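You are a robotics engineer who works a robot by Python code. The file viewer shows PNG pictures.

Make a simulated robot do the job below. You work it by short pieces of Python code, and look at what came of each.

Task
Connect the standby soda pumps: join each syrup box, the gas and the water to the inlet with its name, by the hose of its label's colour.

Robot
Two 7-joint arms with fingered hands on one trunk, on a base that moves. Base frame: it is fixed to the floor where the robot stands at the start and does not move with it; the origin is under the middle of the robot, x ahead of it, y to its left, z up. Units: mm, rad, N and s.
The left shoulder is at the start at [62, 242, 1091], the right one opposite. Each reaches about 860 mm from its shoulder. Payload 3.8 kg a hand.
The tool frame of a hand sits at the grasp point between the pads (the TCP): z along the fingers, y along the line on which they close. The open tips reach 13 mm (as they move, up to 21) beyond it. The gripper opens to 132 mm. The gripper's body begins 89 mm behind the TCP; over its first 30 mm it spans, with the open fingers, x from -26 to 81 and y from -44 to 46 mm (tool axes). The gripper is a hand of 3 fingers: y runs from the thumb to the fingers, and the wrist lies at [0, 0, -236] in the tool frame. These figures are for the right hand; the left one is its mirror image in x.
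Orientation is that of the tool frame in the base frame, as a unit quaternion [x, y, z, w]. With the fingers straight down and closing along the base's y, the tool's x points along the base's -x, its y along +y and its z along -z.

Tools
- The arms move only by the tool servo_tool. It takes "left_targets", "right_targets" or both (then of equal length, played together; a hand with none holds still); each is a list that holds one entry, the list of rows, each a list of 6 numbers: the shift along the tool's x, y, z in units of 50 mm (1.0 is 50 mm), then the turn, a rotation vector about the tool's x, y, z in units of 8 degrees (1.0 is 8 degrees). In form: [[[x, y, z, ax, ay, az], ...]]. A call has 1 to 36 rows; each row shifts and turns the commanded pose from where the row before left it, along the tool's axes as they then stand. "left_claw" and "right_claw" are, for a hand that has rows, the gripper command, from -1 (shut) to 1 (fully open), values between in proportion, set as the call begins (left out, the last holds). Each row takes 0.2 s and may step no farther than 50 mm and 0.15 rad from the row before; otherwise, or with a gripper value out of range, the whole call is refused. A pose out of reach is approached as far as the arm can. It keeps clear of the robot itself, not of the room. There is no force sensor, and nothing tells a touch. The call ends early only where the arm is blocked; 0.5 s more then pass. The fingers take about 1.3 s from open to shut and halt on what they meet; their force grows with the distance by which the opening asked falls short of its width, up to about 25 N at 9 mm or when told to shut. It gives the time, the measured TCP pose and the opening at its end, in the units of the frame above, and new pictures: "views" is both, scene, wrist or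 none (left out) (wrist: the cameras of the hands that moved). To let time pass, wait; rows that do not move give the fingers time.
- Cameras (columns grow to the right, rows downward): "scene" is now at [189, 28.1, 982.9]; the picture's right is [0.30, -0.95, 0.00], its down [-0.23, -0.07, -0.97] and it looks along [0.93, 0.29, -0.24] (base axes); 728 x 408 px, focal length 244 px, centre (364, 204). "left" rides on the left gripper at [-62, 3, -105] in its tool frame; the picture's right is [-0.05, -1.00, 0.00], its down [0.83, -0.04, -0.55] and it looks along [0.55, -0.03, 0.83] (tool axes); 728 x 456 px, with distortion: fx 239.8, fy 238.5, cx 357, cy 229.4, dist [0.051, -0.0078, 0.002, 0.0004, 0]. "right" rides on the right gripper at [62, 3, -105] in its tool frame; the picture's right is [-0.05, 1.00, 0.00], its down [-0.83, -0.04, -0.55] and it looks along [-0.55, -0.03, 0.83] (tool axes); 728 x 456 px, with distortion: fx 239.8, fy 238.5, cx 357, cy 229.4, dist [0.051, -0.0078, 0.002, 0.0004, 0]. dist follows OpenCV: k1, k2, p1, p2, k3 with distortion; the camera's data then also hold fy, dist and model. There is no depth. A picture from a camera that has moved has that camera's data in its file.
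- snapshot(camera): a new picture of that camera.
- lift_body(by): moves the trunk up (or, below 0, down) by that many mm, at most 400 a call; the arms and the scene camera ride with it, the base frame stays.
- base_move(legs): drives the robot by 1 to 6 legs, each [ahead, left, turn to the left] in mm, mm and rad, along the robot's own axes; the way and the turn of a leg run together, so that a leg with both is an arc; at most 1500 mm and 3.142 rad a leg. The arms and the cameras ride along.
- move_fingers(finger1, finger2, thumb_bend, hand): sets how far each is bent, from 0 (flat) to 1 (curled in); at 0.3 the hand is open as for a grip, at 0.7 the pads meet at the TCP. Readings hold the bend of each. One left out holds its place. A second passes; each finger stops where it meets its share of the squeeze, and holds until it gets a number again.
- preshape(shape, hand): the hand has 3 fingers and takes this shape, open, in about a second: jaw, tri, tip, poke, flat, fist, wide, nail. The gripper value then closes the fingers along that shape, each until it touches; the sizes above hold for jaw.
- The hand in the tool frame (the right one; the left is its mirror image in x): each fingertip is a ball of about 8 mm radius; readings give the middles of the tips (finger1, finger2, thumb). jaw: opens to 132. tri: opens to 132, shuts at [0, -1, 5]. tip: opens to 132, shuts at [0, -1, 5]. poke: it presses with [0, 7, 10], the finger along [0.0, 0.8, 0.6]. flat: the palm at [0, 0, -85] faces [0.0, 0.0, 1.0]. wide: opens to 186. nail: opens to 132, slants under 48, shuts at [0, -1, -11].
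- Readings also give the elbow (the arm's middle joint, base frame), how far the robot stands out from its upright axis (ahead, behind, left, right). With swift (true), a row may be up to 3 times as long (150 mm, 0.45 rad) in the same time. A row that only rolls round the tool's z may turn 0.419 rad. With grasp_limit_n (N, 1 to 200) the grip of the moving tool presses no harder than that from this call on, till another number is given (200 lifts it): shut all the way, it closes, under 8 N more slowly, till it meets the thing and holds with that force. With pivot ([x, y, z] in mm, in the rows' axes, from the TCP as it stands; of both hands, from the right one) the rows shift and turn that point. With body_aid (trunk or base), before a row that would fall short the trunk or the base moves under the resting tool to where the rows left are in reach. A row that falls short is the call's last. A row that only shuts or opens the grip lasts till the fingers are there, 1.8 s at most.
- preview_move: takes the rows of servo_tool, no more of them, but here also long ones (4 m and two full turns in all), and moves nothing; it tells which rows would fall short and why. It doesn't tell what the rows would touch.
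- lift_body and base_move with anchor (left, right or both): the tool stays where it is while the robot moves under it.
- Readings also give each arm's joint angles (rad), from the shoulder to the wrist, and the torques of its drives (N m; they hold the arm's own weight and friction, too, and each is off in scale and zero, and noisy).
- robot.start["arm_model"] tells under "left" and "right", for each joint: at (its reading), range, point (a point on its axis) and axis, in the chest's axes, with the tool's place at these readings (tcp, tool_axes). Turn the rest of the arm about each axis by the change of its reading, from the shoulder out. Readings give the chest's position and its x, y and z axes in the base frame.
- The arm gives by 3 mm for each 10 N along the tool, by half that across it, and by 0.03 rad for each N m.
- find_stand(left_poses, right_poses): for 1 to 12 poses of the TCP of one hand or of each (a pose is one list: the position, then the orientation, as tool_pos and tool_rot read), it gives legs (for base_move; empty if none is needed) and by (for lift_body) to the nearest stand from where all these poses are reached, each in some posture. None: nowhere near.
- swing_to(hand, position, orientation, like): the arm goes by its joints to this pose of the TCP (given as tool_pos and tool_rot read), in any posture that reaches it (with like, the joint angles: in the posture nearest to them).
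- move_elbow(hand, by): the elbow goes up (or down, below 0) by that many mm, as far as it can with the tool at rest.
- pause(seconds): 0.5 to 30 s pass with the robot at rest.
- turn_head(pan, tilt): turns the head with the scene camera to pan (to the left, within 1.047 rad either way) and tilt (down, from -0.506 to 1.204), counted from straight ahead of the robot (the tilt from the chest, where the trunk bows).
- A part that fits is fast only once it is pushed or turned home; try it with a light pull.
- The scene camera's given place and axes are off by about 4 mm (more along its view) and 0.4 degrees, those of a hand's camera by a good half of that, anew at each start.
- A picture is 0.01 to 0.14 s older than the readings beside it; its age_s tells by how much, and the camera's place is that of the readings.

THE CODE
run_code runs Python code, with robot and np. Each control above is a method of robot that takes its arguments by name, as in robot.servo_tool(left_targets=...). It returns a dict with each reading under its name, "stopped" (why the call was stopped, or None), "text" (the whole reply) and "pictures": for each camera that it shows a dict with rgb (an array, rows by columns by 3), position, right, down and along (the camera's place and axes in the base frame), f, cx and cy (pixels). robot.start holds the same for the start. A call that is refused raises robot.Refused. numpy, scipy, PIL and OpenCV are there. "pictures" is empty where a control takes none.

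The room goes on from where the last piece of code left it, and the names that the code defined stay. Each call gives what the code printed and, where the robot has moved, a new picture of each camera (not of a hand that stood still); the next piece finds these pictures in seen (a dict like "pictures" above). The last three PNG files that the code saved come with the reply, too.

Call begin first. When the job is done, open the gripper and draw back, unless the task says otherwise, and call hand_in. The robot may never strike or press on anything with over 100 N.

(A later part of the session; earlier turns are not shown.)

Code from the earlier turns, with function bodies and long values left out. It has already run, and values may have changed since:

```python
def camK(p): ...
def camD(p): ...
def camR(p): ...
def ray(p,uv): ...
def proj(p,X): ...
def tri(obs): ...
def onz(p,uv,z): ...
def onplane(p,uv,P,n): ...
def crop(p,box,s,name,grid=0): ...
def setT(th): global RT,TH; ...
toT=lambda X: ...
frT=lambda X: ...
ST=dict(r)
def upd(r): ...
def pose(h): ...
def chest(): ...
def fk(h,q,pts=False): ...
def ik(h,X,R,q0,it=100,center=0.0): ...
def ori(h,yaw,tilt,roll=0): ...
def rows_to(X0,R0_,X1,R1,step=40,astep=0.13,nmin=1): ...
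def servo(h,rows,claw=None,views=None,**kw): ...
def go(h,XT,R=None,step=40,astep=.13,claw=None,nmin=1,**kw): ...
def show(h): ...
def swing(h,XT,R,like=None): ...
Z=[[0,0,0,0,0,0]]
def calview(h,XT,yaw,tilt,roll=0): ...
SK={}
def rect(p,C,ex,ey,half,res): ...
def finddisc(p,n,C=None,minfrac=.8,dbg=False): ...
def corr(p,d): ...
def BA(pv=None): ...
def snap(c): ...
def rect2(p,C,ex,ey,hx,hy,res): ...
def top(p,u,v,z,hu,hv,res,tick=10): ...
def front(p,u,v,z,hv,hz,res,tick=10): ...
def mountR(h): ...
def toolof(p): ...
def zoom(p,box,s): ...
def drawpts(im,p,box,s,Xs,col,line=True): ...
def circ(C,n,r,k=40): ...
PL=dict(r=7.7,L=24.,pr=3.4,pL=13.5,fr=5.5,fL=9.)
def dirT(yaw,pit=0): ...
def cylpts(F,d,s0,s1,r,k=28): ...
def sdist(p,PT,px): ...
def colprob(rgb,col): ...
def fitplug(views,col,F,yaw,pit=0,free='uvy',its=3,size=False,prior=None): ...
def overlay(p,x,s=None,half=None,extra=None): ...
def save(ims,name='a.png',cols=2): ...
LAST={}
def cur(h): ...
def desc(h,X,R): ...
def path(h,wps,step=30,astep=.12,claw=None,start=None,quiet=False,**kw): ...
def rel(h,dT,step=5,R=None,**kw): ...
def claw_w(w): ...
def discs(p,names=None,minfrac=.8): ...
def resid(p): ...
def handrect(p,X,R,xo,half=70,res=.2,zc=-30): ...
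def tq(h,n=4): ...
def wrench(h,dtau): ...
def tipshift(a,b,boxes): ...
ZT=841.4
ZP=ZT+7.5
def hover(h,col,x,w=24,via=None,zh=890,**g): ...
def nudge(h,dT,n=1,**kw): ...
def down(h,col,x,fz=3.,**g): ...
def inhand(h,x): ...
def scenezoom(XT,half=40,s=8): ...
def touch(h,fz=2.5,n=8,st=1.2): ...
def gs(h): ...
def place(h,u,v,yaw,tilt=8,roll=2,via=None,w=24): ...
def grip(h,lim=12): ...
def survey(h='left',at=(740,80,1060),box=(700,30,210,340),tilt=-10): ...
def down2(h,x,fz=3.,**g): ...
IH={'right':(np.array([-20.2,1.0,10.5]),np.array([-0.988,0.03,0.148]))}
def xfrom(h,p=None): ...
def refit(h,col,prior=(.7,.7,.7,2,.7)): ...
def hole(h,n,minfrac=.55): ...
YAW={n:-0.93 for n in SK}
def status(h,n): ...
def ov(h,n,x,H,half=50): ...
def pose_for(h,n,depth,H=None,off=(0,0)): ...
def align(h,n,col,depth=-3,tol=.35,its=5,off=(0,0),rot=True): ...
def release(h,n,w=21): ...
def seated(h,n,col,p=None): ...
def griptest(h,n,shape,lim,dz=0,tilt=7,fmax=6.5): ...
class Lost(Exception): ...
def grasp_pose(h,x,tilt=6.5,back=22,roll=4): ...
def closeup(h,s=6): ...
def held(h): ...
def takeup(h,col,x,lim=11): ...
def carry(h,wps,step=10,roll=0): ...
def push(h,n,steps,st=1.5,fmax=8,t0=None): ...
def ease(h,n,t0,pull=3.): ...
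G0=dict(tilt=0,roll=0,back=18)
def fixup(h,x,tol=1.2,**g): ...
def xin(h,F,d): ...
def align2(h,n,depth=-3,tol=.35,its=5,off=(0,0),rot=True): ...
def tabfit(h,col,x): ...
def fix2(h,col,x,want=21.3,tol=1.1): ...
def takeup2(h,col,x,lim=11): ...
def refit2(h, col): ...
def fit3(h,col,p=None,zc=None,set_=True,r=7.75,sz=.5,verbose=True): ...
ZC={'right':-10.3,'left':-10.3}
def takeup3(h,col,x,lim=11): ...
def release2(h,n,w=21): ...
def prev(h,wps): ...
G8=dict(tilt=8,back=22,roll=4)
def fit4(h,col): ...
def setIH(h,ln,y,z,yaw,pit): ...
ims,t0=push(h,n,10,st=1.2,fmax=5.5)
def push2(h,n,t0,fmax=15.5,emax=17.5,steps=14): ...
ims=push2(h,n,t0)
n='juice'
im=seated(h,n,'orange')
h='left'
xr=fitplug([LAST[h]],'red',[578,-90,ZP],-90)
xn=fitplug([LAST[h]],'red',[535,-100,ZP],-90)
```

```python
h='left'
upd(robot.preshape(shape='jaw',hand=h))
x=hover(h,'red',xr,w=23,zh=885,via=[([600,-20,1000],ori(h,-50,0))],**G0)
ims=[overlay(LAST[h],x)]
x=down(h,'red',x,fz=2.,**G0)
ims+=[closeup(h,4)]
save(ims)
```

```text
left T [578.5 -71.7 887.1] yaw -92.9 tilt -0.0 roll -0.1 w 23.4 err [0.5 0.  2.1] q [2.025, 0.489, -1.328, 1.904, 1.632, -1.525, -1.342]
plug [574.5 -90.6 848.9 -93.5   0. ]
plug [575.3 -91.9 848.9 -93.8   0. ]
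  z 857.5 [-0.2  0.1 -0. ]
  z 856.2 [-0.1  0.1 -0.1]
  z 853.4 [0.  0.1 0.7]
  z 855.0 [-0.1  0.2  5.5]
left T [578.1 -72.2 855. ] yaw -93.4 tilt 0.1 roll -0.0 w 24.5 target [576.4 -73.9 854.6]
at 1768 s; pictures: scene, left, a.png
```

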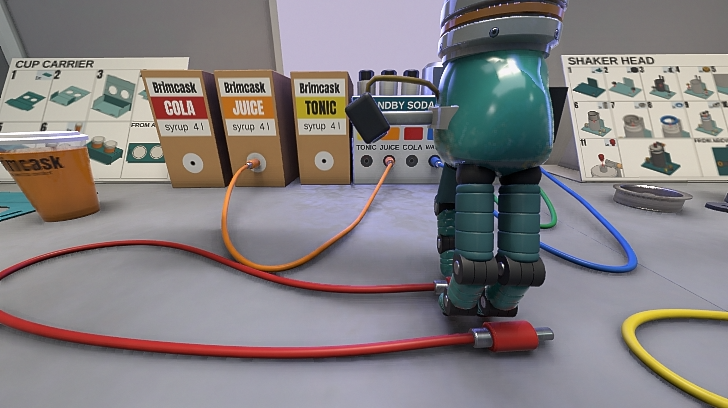

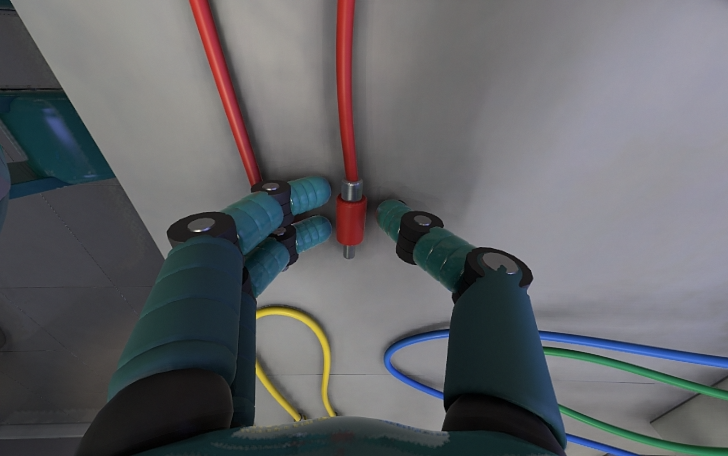

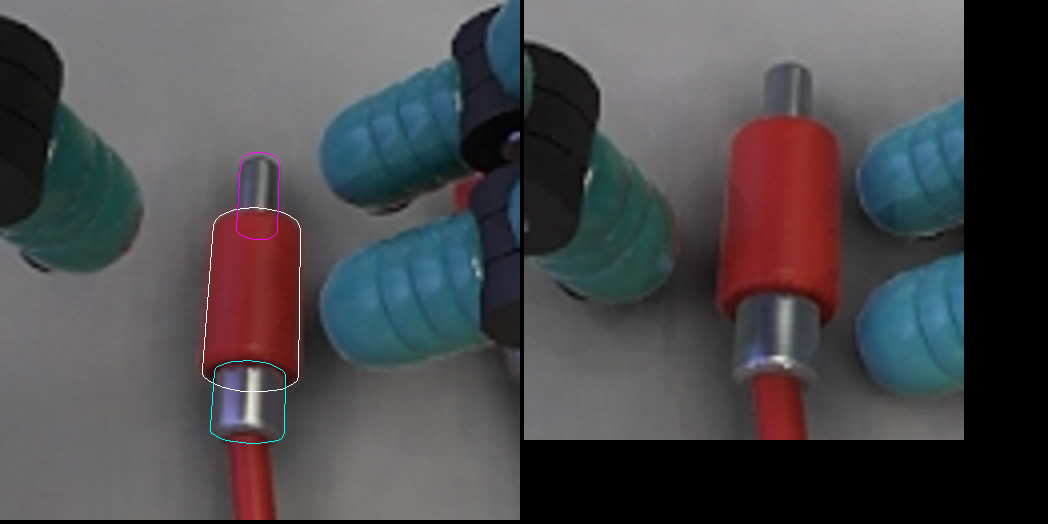

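```python
h='left'
nudge(h,[-.8,0,1.2])
print(grip(h,10))
try:
    carry(h,[([598,-73,864],-88,0,0),([616,-74,860],-82,0,0)],step=6)
    path(h,[([617,-74,856],ori(h,-82,0,0),3)])
    servo(h,Z*3,claw=claw_w(26));upd(robot.pause(seconds=.5))
    rel(h,[0,0,50],step=8,quiet=True)
    upd(robot.preshape(shape='nail',hand=h));cur(h)
    x=fitplug([LAST[h]],'red',[619.5,-92,ZP],-82);print(x[:5])
    x=hover(h,'red',x,w=23,zh=875,**G8)
    save([overlay(LAST[h],x),closeup(h,4)])
except Lost: print('lost')
```

```text
grip ('w 10.9', array([ 13. ,  14.8, -14.9]), array([4.6, 4.7, 3.4]), [0.67, 0.67, 0.67]) -> ('w 10.6', array([ 13. ,  14.8, -14.9]), array([4.6, 4.7, 3.4]), [0.67, 0.67, 0.67])
True
left T [597.7 -72.9 864. ] yaw -88.2 tilt 0.0 roll 0.1 w 10.7 [ 13.   14.8 -14.9]
left T [616.  -74.  860.2] yaw -81.7 tilt -0.4 roll 0.1 w 10.7 [ 13.   14.8 -14.9]
left T [617.4 -75.8 857.1] yaw -82.2 tilt 0.1 roll -0.3 w 10.7 err [ 0.4 -1.8  1.1] q [1.986, 0.482, -1.379, 1.785, 1.58, -1.485, -1.276]
[620.657 -93.424 848.9   -77.986   0.   ]
left T [615.  -75.9 875. ] yaw -77.1 tilt 7.9 roll 3.9 w 24.3 err [-0.7 -2.2 -0. ] q [1.932, 0.583, -1.309, 1.869, 1.595, -1.395, -1.22]
plug [622.5 -94.8 848.9 -77.7   0. ]
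at 1786 s; pictures: scene, left, a.png
```

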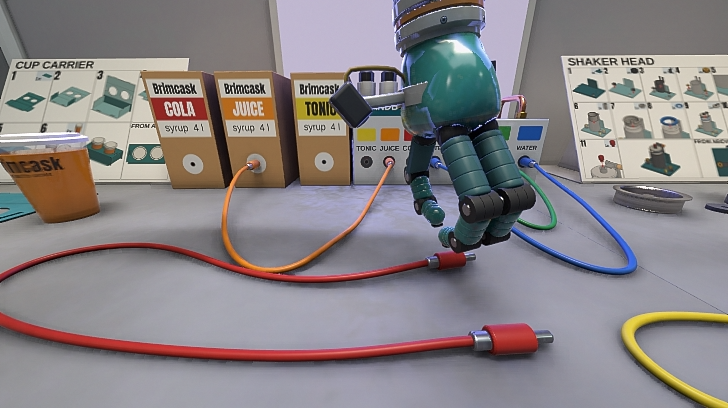

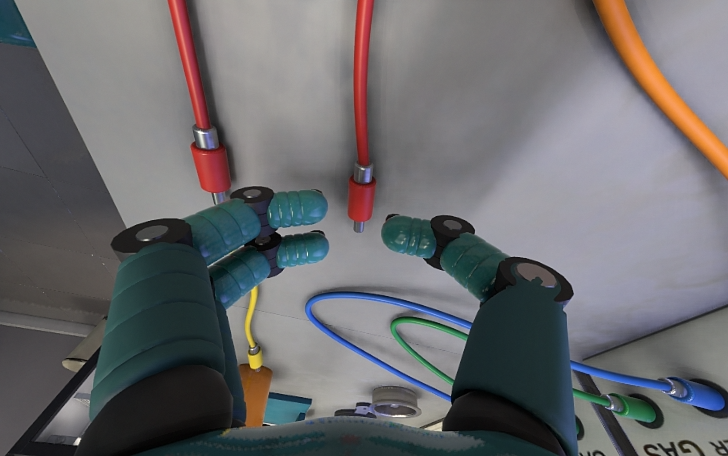

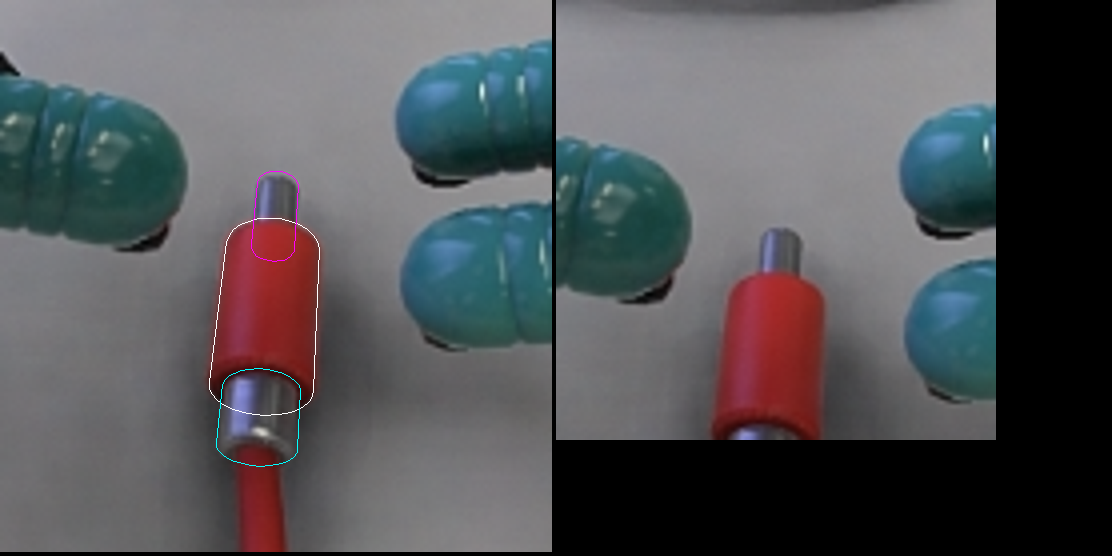

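```python
h='left'
x=down(h,'red',x,fz=2.,**G8)
x=fix2(h,'red',x,want=21.5)
x2,F,d=tabfit(h,'red',x);IH[h]=(F,d);ZC[h]=-10.0;xb=fit3(h,'red');ims=[overlay(LAST[h],xb,half=50,s=6)]
try:
    x=takeup3(h,'red',x2);ims+=[overlay(LAST[h],x,half=50,s=6)]
except Lost: print('lost')
save(ims)
```

```text
plug [621.2 -94.6 848.9 -77.5   0. ]
  z 840.0 [ 0.1 -0.  -0. ]
  z 838.8 [ 0.1 -0.1  0.4]
  z 838.0 [ 0.5 -0.   3.3]
left T [617.9 -75.5 838. ] yaw -77.0 tilt 8.4 roll 3.8 w 23.6 target [616.  -74.8 838.4]
on table, in hand [20.9  0.8 -7.5] [0.989 0.001 0.146]
on table, in hand [20.9  0.8 -7.5] [0.989 0.001 0.146]
fit3 F [20.4  0.8 -8. ] len 16.6 y 0.7 z -10.0 yaw 0.4 pitch(tool) 7.2
on table, in hand [20.9  0.8 -7.5] [0.989 0.001 0.146]
fit3 F [20.4 -2.9 -8. ] len 16.5 y -1.6 z -10.0 yaw -4.6 pitch(tool) 6.9
fit3 F [20.4 -3.  -8.1] len 16.6 y -1.6 z -10.0 yaw -4.9 pitch(tool) 6.8
grip ('w 9.7', array([ 11.1,  11.4, -14.9]), array([-10.9, -11.5, -11.9]), [0.73, 0.73, 0.56]) -> ('w 9.6', array([ 11.1,  11.4, -14.9]), array([-10.9, -11.5, -11.9]), [0.73, 0.73, 0.56])
fit3 F [20.3 -3.  -8. ] len 16.5 y -1.6 z -10.0 yaw -5.1 pitch(tool) 6.9
at 1804 s; pictures: scene, left, a.png
```

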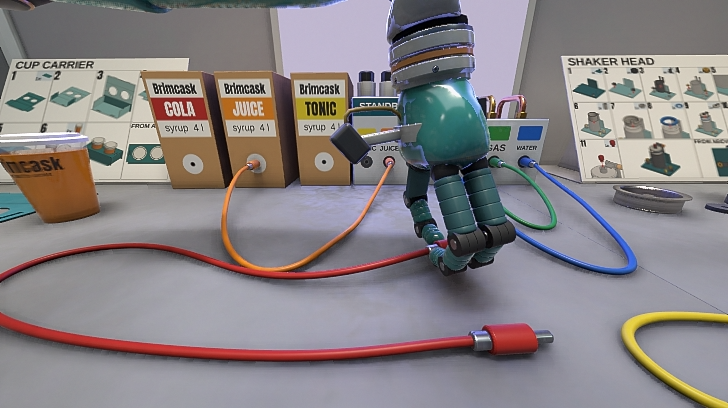

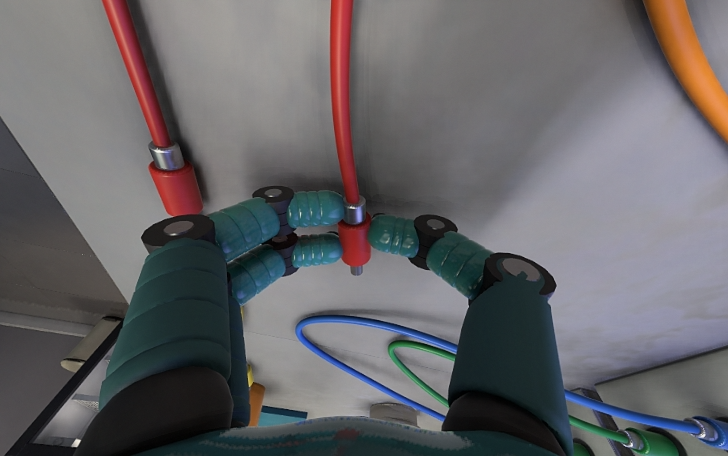

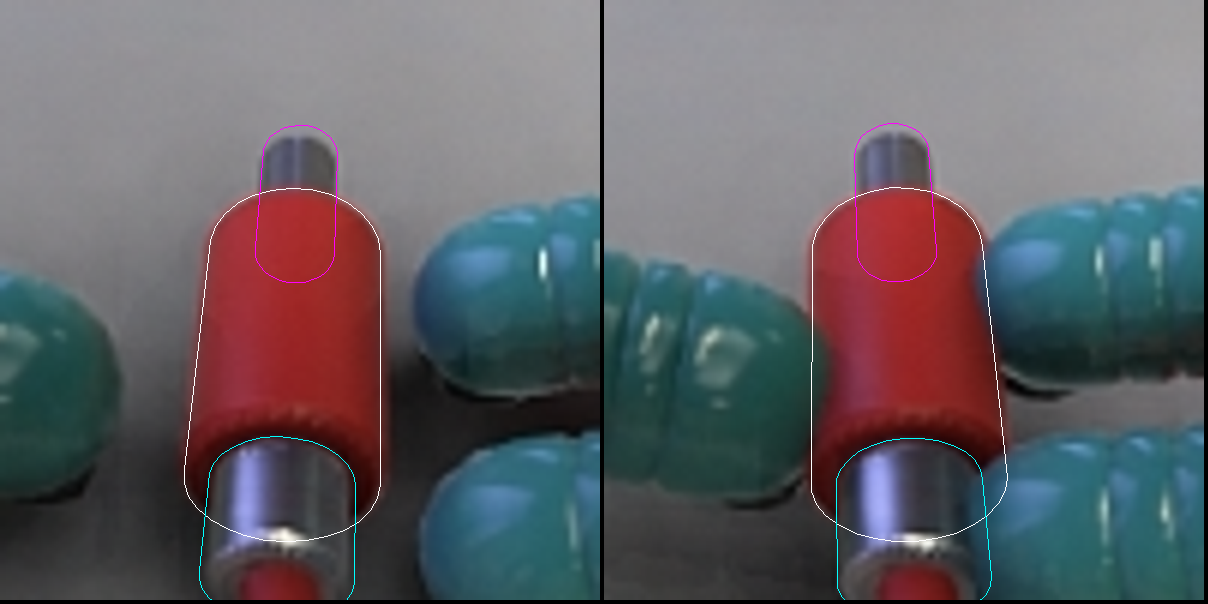

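```python
h='left';setIH(h,16.6,-1.6,-10.0,-5,8.2)
try:
    carry(h,[([650,-60,895],-72,8,0),([720,-25,905],-60,8,0),([770,30,910],-50,8,0)],step=14)
    h='right';print(ST['right_shape'])
    path(h,[([560,-200,1050],ori(h,-45,5))],claw=claw_w(24),quiet=True)
    x=fitplug([LAST[h]],'red',xn[:3],xn[3]);print(x[:5])
    x=hover(h,'red',xn,w=23,zh=875)
    print(ST['right_joint angles'])
    save([overlay(LAST[h],x),closeup(h,4)])
except Lost: print('lost')
```

```text
left T [650.1 -61.3 896.4] yaw -72.2 tilt 7.7 roll -0.4 w 9.5 [ 11.1  11.4 -14.9]
left T [721.9 -23.7 905.5] yaw -59.8 tilt 8.1 roll 0.1 w 9.5 [ 11.1  11.4 -14.9]
left T [769.2  29.3 910.5] yaw -50.3 tilt 7.9 roll -0.0 w 9.5 [ 11.1  11.4 -14.9]
nail
[ 553.647  -72.458  848.9   -270.055    0.   ]
right T [537.2 -78.7 874.6] yaw -87.5 tilt 6.3 roll 4.3 w 24.0 err [ 2.7 -0.  -0.4] q [2.201, 0.859, -1.599, 2.423, 1.625, -1.367, 1.958]
plug [552.3 -99.8 848.9 -88.1   0. ]
[2.201, 0.859, -1.599, 2.423, 1.625, -1.367, 1.958]
at 1816 s; pictures: scene, right, left, a.png
```

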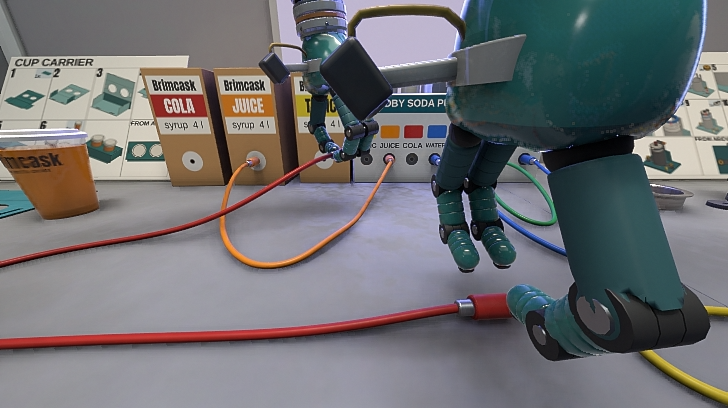

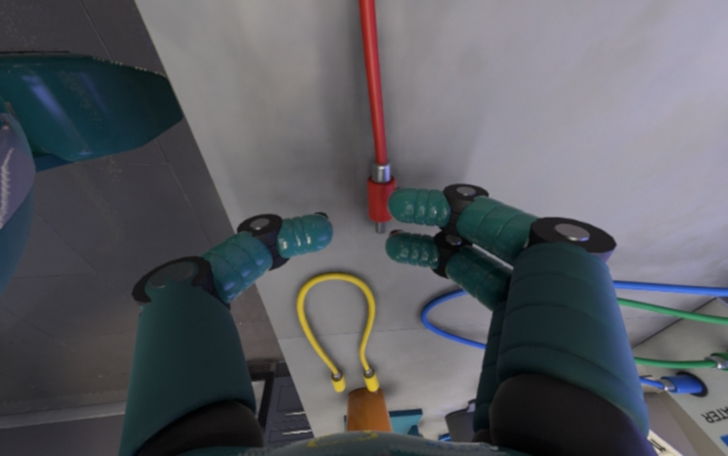

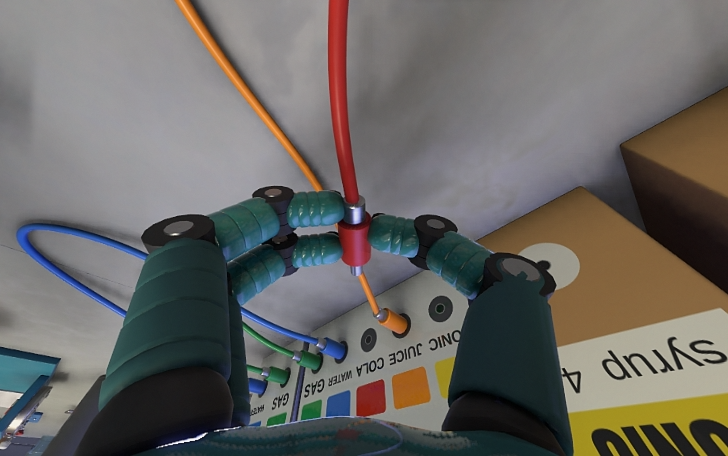

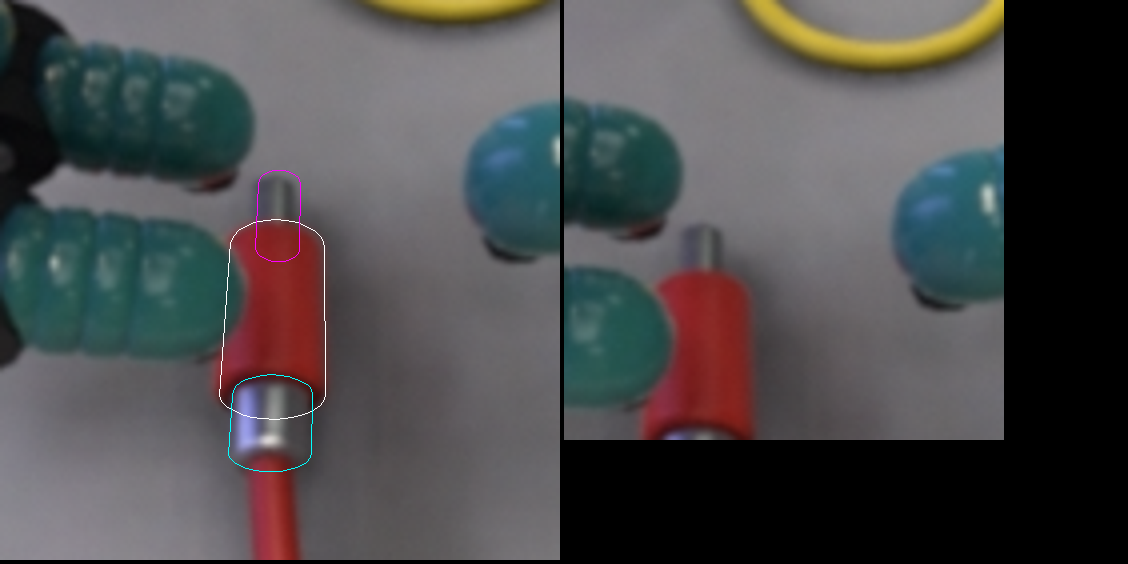

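```python
h='right'
X,R=grasp_pose(h,x);path(h,[([X[0],X[1],872],R,6)],quiet=True)
x=fitplug([LAST[h]],'red',[x[0],x[1],ZP],x[3]);print(x[:5])
x=down(h,'red',x,fz=2.)
x=fix2(h,'red',x,want=20.5,tol=1.8)
try:
    x=takeup3(h,'red',x);save([overlay(LAST[h],x,half=50,s=6)])
except Lost: print('lost')
```

```text
[552.791 -99.916 848.9   -86.703   0.   ]
plug [ 552.8 -100.2  848.9  -87.4    0. ]
  z 839.5 [0.  0.3 0.3]
  z 838.2 [-1.2 -0.1  3.5]
right T [552.4 -78.7 838.2] yaw -86.9 tilt 6.4 roll 3.8 w 22.9 target [552.4 -79.5 838.1]
on table, in hand [-21.8   0.7  -8.1] [-0.994 -0.001  0.112]
on table, in hand [-21.8   0.7  -8.1] [-0.994 -0.001  0.112]
fit3 F [-21.5  -1.8  -9.9] len 17.5 y -0.5 z -10.2 yaw -4.5 pitch(tool) 0.9
fit3 F [-21.6  -1.7 -10.1] len 17.7 y -0.4 z -10.1 yaw -4.4 pitch(tool) 0.1
grip ('w 10.3', array([ 10.9,  11.1, -15.1]), array([-10.3, -11.3, -12.5]), [0.73, 0.73, 0.56]) -> ('w 10.3', array([ 12.4,  11.1, -15.1]), array([-11. , -11.3, -12.5]), [0.73, 0.73, 0.56])
fit3 F [-21.5  -1.6 -10.2] len 17.6 y -0.3 z -10.1 yaw -4.3 pitch(tool) -0.3
at 1832 s; pictures: scene, right, a.png
```

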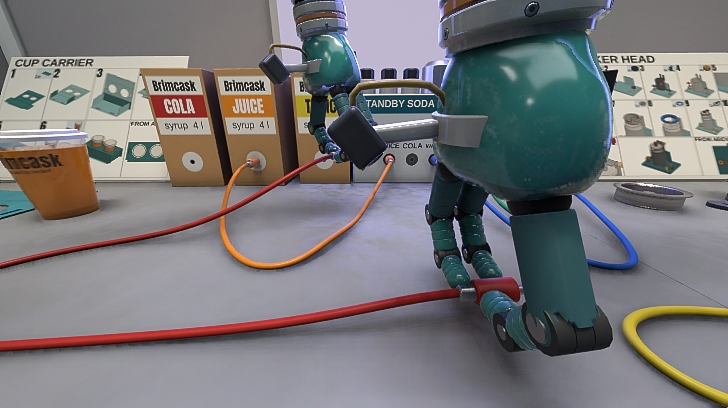

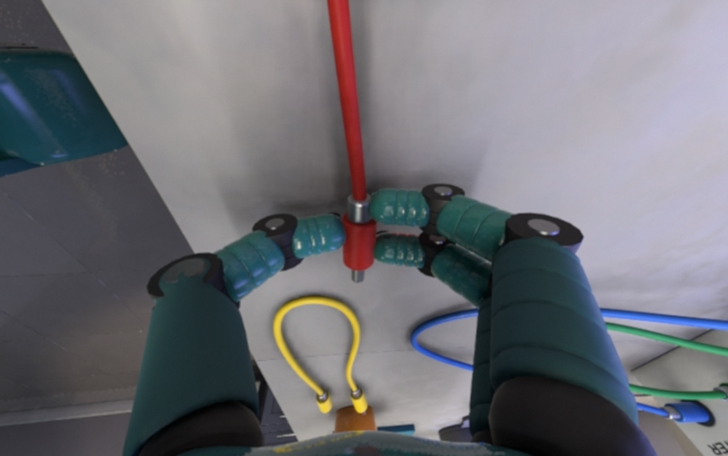

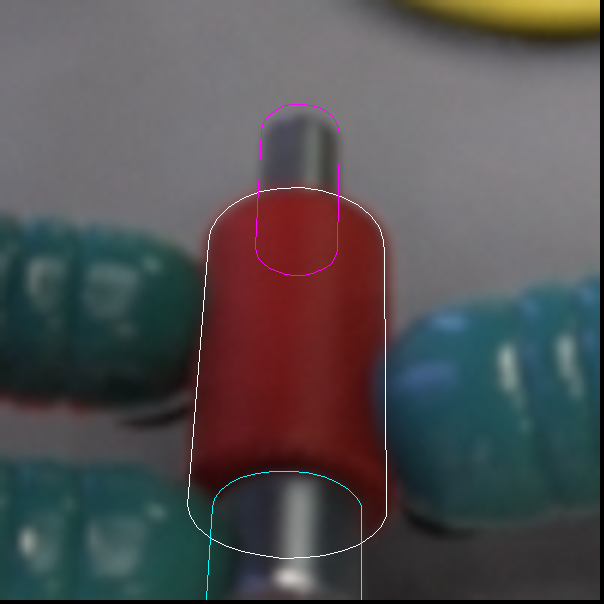

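```python
try:
    carry('right',[([570,-100,875],-85,6.5,0),([630,-135,882],-70,6.5,0)],step=14)
    upd(robot.turn_head(pan=.55,tilt=.45));a=snap('scene')['rgb']
    carry('left',[([800,110,915],-35,8,0)],step=14)
    carry('right',[([700,-130,885],-48,6.5,0)],step=14)
    b=snap('scene')['rgb'];save([a,b])
except Lost: print('lost')
```

```text
right T [ 572.1 -101.4  873.7] yaw -85.0 tilt 6.2 roll 0.1 w 10.2 [ 12.4  11.1 -15.1]
right T [ 628.8 -132.6  881.2] yaw -70.0 tilt 6.6 roll -0.0 w 10.2 [ 12.4  11.1 -15.1]
left T [801.3 111.5 912.7] yaw -34.9 tilt 8.1 roll 0.2 w 8.9 [ 11.2  11.1 -14.8]
right T [ 698.5 -130.3  885.2] yaw -48.3 tilt 6.5 roll 0.2 w 9.3 [ 10.7  12.3 -15.2]
at 1841 s; pictures: scene, right, left, a.png
```

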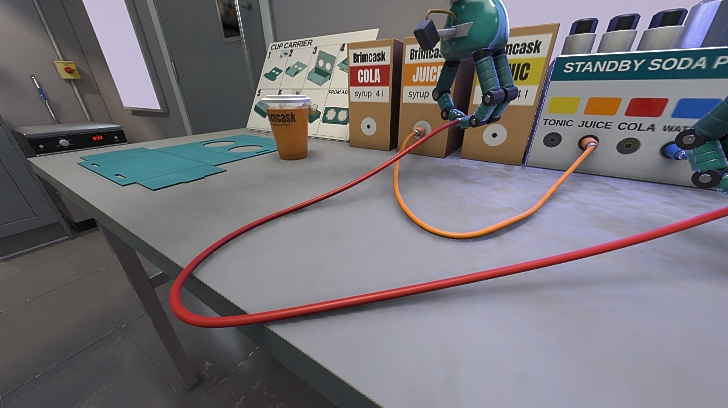

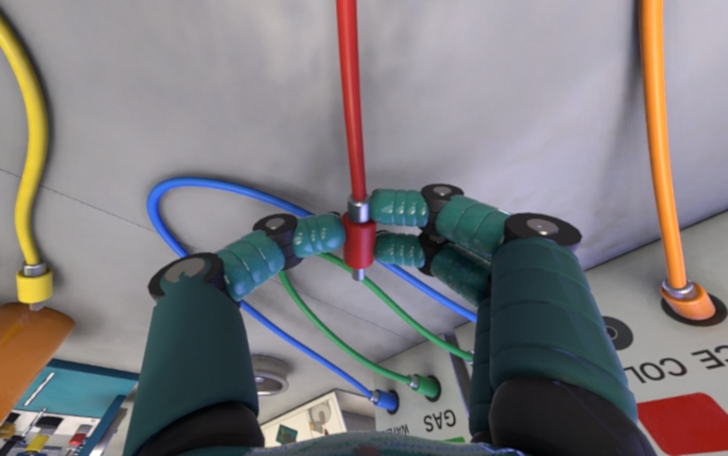

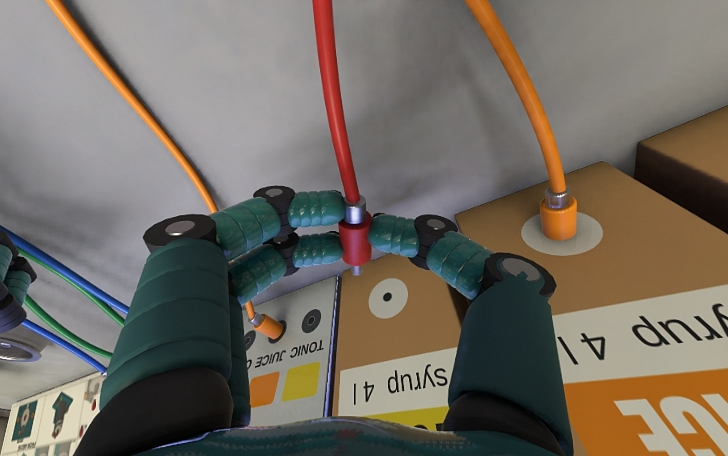

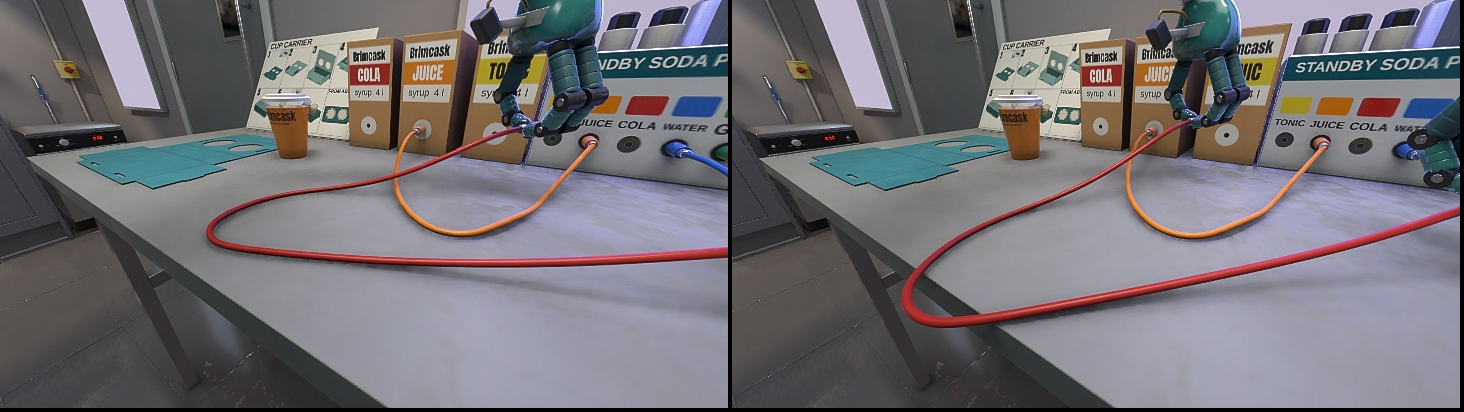

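```python
try:
    carry('right',[([750,-110,885],-30,6.5,0),([790,-100,880],-15,6.5,0)],step=14)
    carry('left',[([820,200,915],-15,8,0)],step=14)
except Lost: print('lost')
s=snap('scene');l=LAST['left']
save([top(s,740,410,ZT,90,90,.4,10),top(l,740,410,ZT,90,90,.4,10),np.array(zoom(s,(240,80,340,180),5)),l['rgb']])
for uv in [(262,100),(312,100),(279,156),(308,156)]:
    print(uv,[toT(onplane(s,np.array(uv,float),frT([0,0,z]),np.array([0,0,1.]))).round(0) for z in (ZT,)])
print(toT(s['position']))
```

```text
right T [ 748.7 -111.8  882.8] yaw -29.6 tilt 6.4 roll -0.2 w 9.2 [ 10.7  12.3 -15.2]
right T [791.4 -98.4 883. ] yaw -14.9 tilt 6.6 roll 0.0 w 9.2 [ 10.7  12.3 -15.2]
left T [816.6 197.3 915.8] yaw -15.3 tilt 8.3 roll -0.3 w 8.9 [ 11.2  11.1 -14.8]
(262, 100) [array([2434., 2632.,  841.])]
(312, 100) [array([2712., 2119.,  841.])]
(279, 156) [array([753., 462., 841.])]
(308, 156) [array([784., 410., 841.])]
[408.079  47.186 971.87 ]
at 1848 s; pictures: scene, right, left, a.png
```

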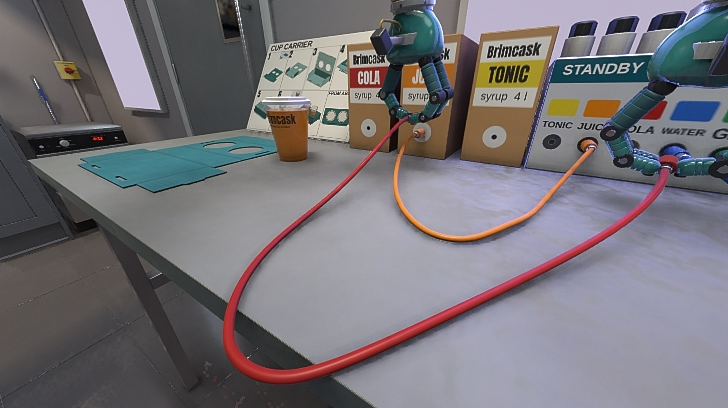

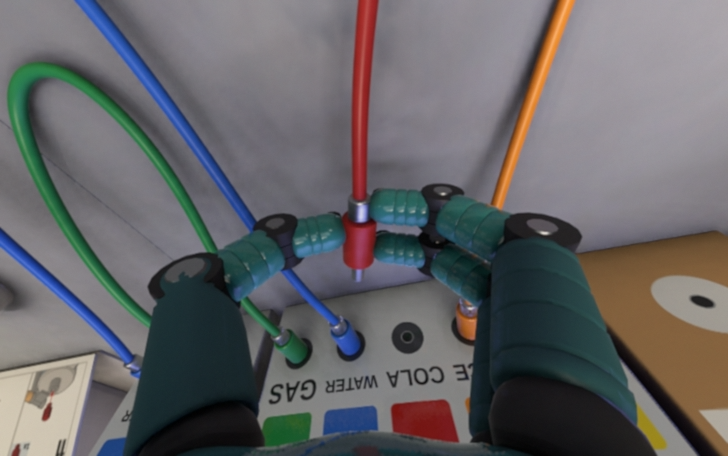

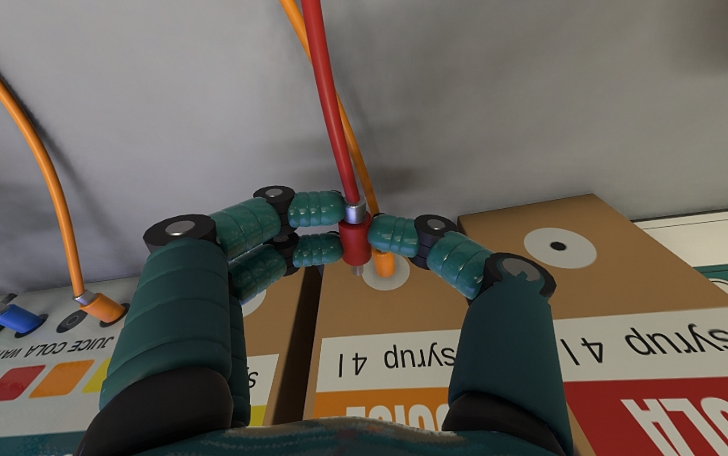

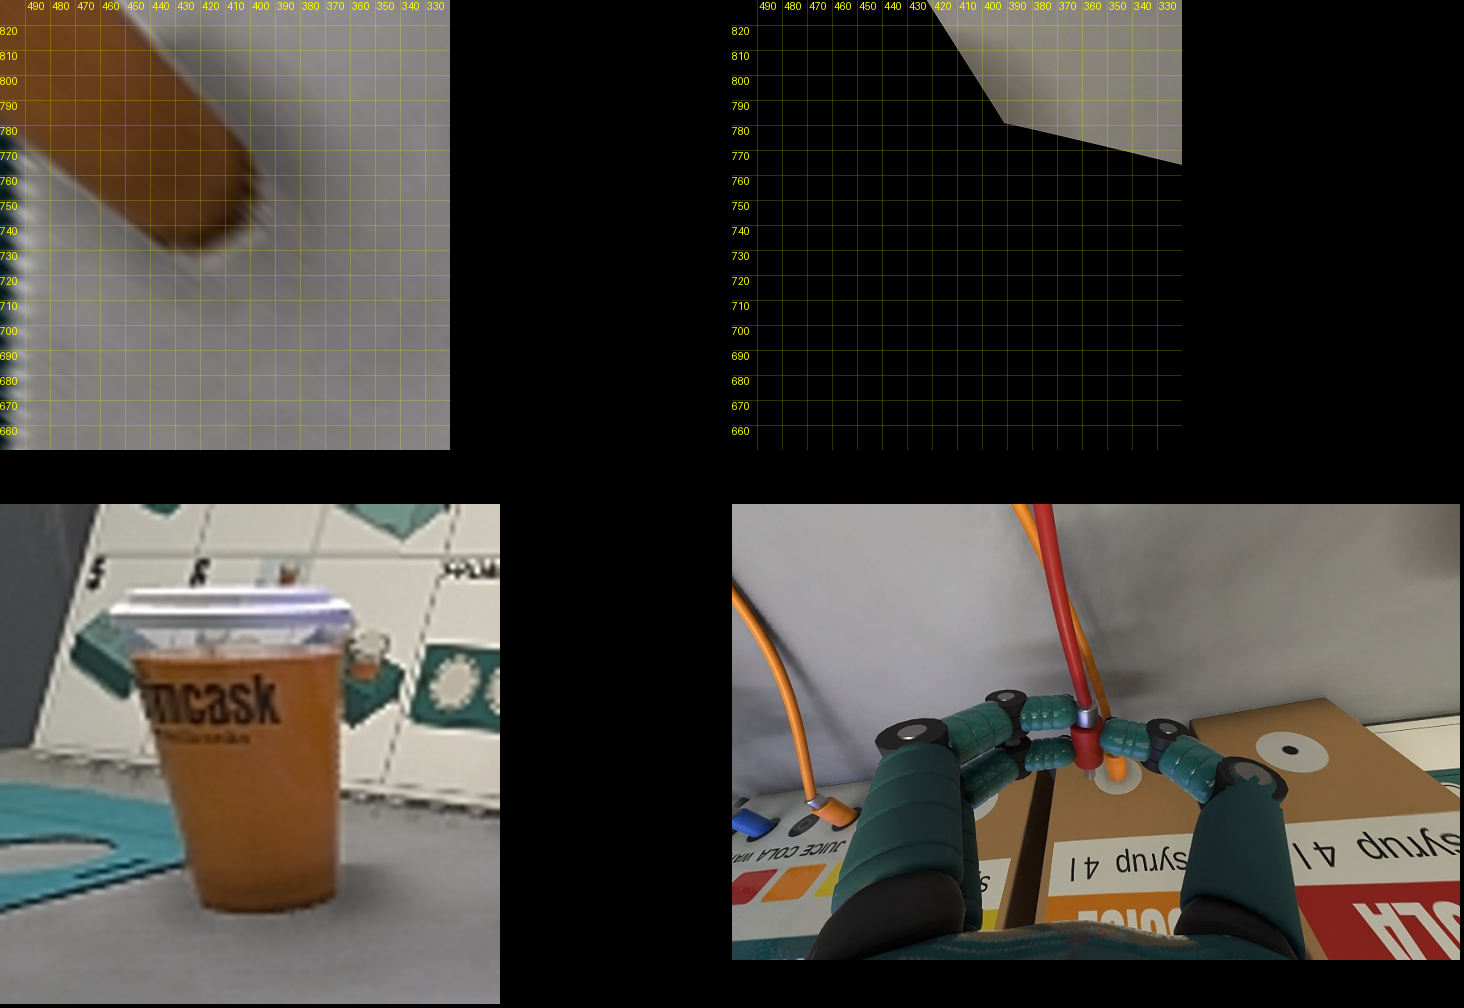

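```python
h='left';n='cola'
try:
    carry('right',[([805,-98,882],-8,6.5,0)],step=14)
    carry('left',[([832,270,910],-8,8,0),([838,325,892],-4,8.2,0),([840,326,883],-3.4,8.2,0)],step=10)
    x,H,ax,lat=status(h,n)
    save([ov(h,n,x,H)])
except Lost: print('lost')
```

```text
right T [805.2 -98.2 881.9] yaw -8.3 tilt 6.3 roll -0.3 w 9.2 [ 10.7  12.3 -15.2]
left T [833.2 273.1 911.7] yaw -8.0 tilt 7.8 roll -0.2 w 8.1 [ 10.6  11.1 -15.7]
left T [838.7 324.8 890.8] yaw -3.8 tilt 8.3 roll 0.0 w 8.9 [ 12.3  11.8 -14.7]
left T [838.1 327.1 881.5] yaw -3.5 tilt 7.8 roll 0.2 w 9.2 [ 12.3  10.9 -14.9]
cola depth -22.4  dv 1.6 dz 1.8  yaw -0.1 pitch -0.4  hole-SK [-0.   1.7 -1.3]
at 1855 s; pictures: scene, right, left, a.png
```

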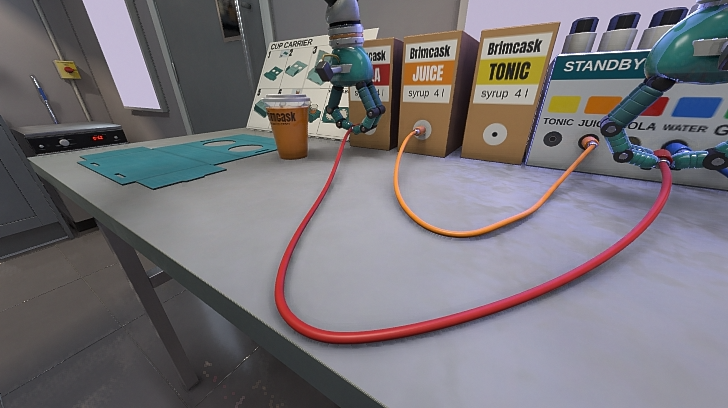

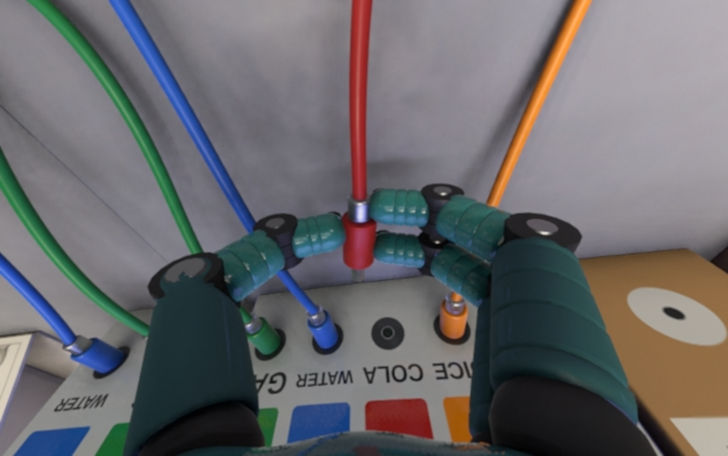

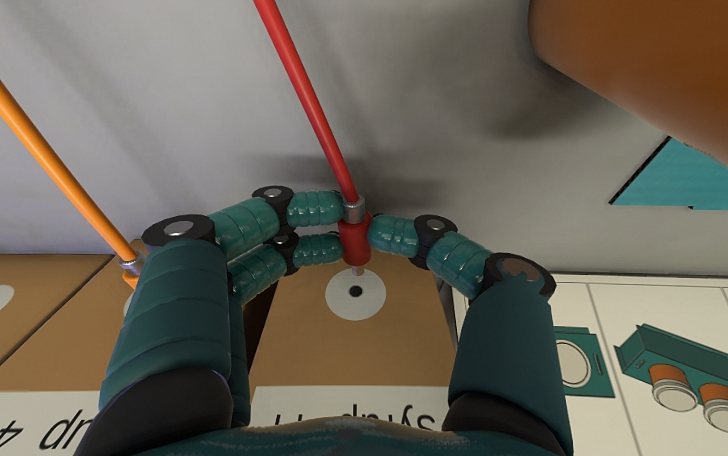

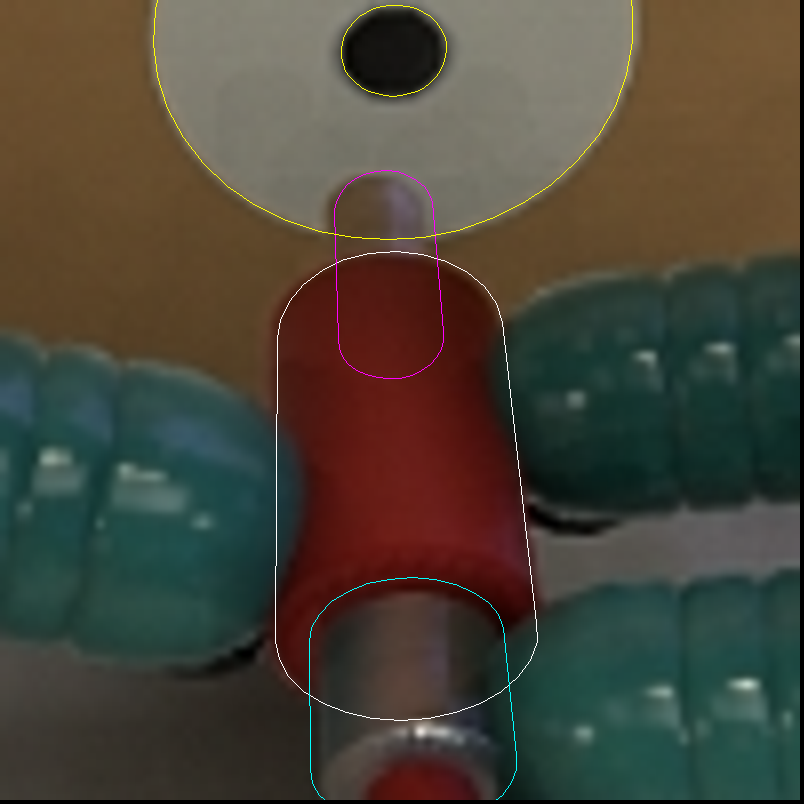

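```python
h='left';n='cola'
setIH(h,16.4,-1.6,-10.0,-6.2,7.0)
path(h,[([852,326,881.5],ori(h,-4.5,8.5,0),4)],start=toolof(LAST[h]))
x,H,ax,lat=align2(h,n,depth=-3.5,rot=False)
save([ov(h,n,x,H)],'b.png')
servo(h,Z*2,claw=-1,grasp_limit_n=17);upd(robot.pause(seconds=.5));cur(h)
ims,t0=push(h,n,9,st=1.2,fmax=4.5)
save(ims,cols=5)
```

```text
left T [854.9 323.5 883. ] yaw -4.4 tilt 8.7 roll 0.4 w 9.2 err [ 2.9 -2.5  1.5] q [1.738, 1.236, -1.255, 1.372, 1.588, -1.393, -1.108]
cola depth -6.0  dv -1.0 dz 2.7  yaw 0.1 pitch 1.6  hole-SK [-0.   0.5  0.4]
cola depth -6.0  dv -1.0 dz 2.7  yaw 0.1 pitch 1.6  hole-SK [-0.   0.5  0.4]
cola depth -6.0  dv 0.1 dz 1.1  yaw 0.0 pitch 1.5  hole-SK [-0.   0.6 -1.5]
cola depth -3.1  dv 0.1 dz -0.4  yaw 0.1 pitch 1.5  hole-SK [-0.   0.4  0.5]
cola depth -3.1  dv 0.3 dz -0.4  yaw 0.1 pitch 1.6  hole-SK [-0.   0.3  0.4]
cola depth -4.9  dv -0.1 dz 0.2  yaw 0.1 pitch 1.6  hole-SK [-0.   0.5 -0.9]
cola depth -1.1  dv -0.9 dz -0.8  yaw 0.1 pitch 1.6  hole-SK [-0.   1.7  0.1]
  e [-1.5  0.   0.5] F [ 0.1 -0.2  0. ] [ 10.5  11.  -14. ]
  e [-0.4  0.3 -0.4] F [ 0.1 -0.2 -0.2] [ 10.5  11.  -14.4]
  e [ 1.6 -0.8  0.7] F [-0.2  0.2  0.2] [ 10.5  11.  -14.4]
  e [ 3.   0.8 -1. ] F [-0.9  0.7  0.7] [ 10.5  11.  -14.8]
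  e [1.7 1.5 0.2] F [-1.2 -0.5  0.5] [ 10.5  11.  -14.8]
  e [3.2 0.6 0.4] F [-3.1 -0.1  0.6] [ 10.5  11.  -14.8]
  e [4.  2.4 0.3] F [-3.8 -0.5  0.5] [ 10.5  11.  -14.8]
  e [6.6 1.4 0.3] F [-3.2  0.1  0.4] [ 10.5  11.  -14.8]
  e [7.7 1.2 0.6] F [-4.   0.4  0. ] [ 10.5  11.  -14.8]
at 1883 s; pictures: scene, left, b.png, a.png
```

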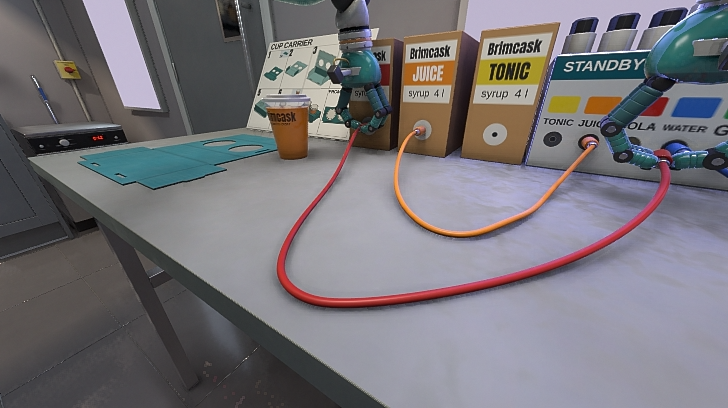

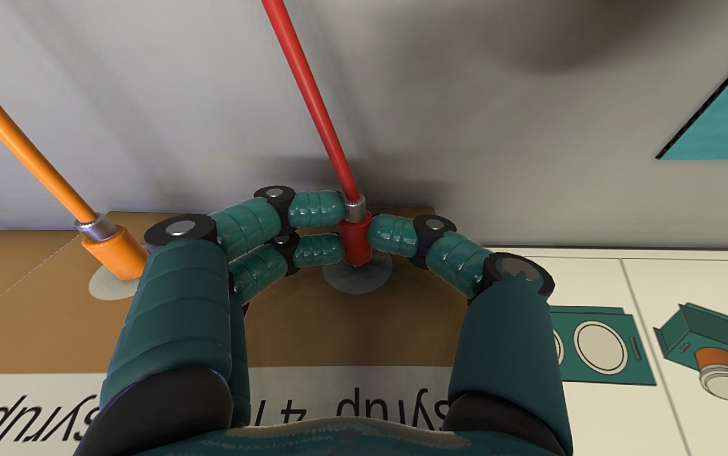

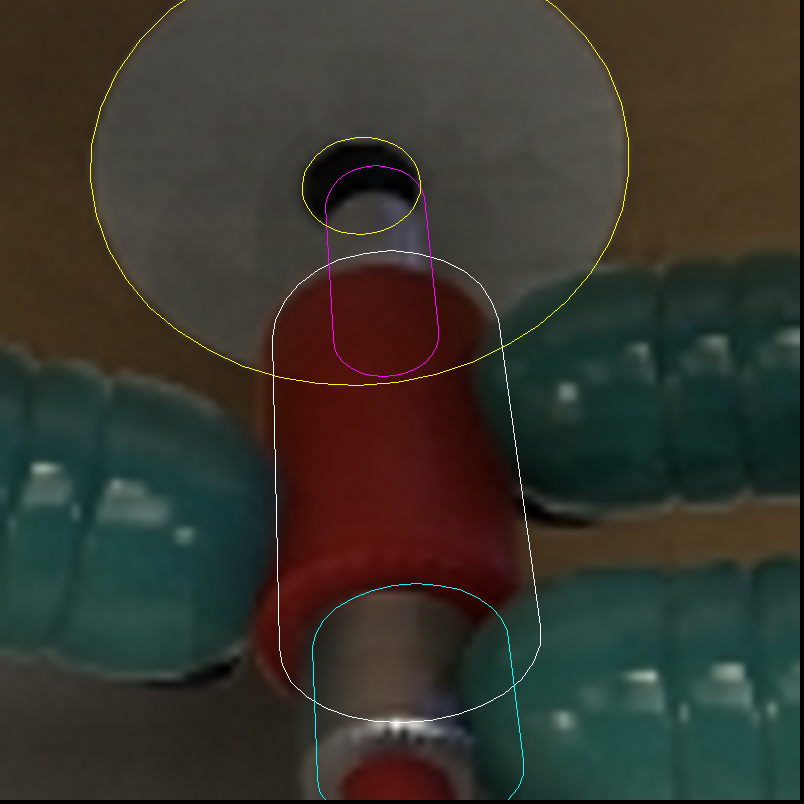

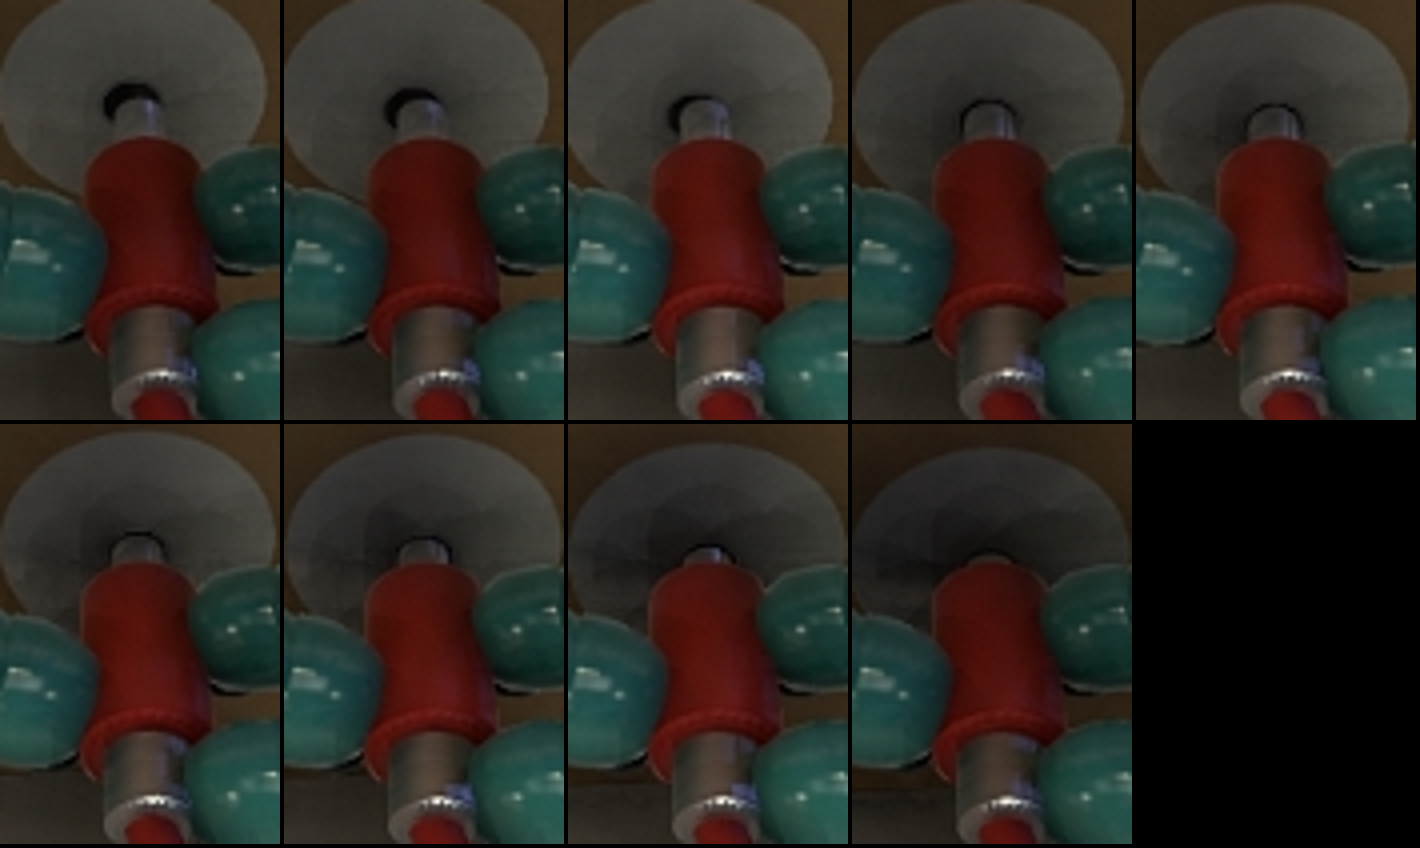

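```python
h='left';n='cola'
ims=push2(h,n,t0,emax=19)
save(ims,cols=6)
```

```text
e [8.7 0.8 0.6] F [-5.3  0.   0.3] [ 10.5  11.  -14.8]
  e [9.1 0.8 0.5] F [-6.1 -0.3  0.6] [ 10.5  11.  -14.8]
  e [8.7 1.9 1.6] F [-9.6 -0.4  0.6] [ 10.5  11.  -14.3]
  e [9.  1.7 1.7] F [-9.9  0.   0.7] [ 10.5  11.  -14.3]
  e [11.6  2.2  0.7] F [-12.3   1.    0.2] [ 10.5  11.  -14.3]
  e [12.1  1.6 -0.1] F [-9.5  1.1  0.8] [ 10.5  11.  -14.3]
  e [14.4  1.6  1.8] F [-9.8  0.4  1. ] [ 10.5  11.  -14.3]
  e [15.   1.6  1.7] F [-11.    0.3   1.9] [ 10.5  11.  -14.3]
  e [15.4  2.  -0.1] F [-13.7   1.    1.4] [ 10.5  11.  -14.3]
  e [15.6  2.  -0.3] F [-16.6   0.5   2.6] [ 10.5  11.  -14.3]
at 1902 s; pictures: scene, left, a.png
```

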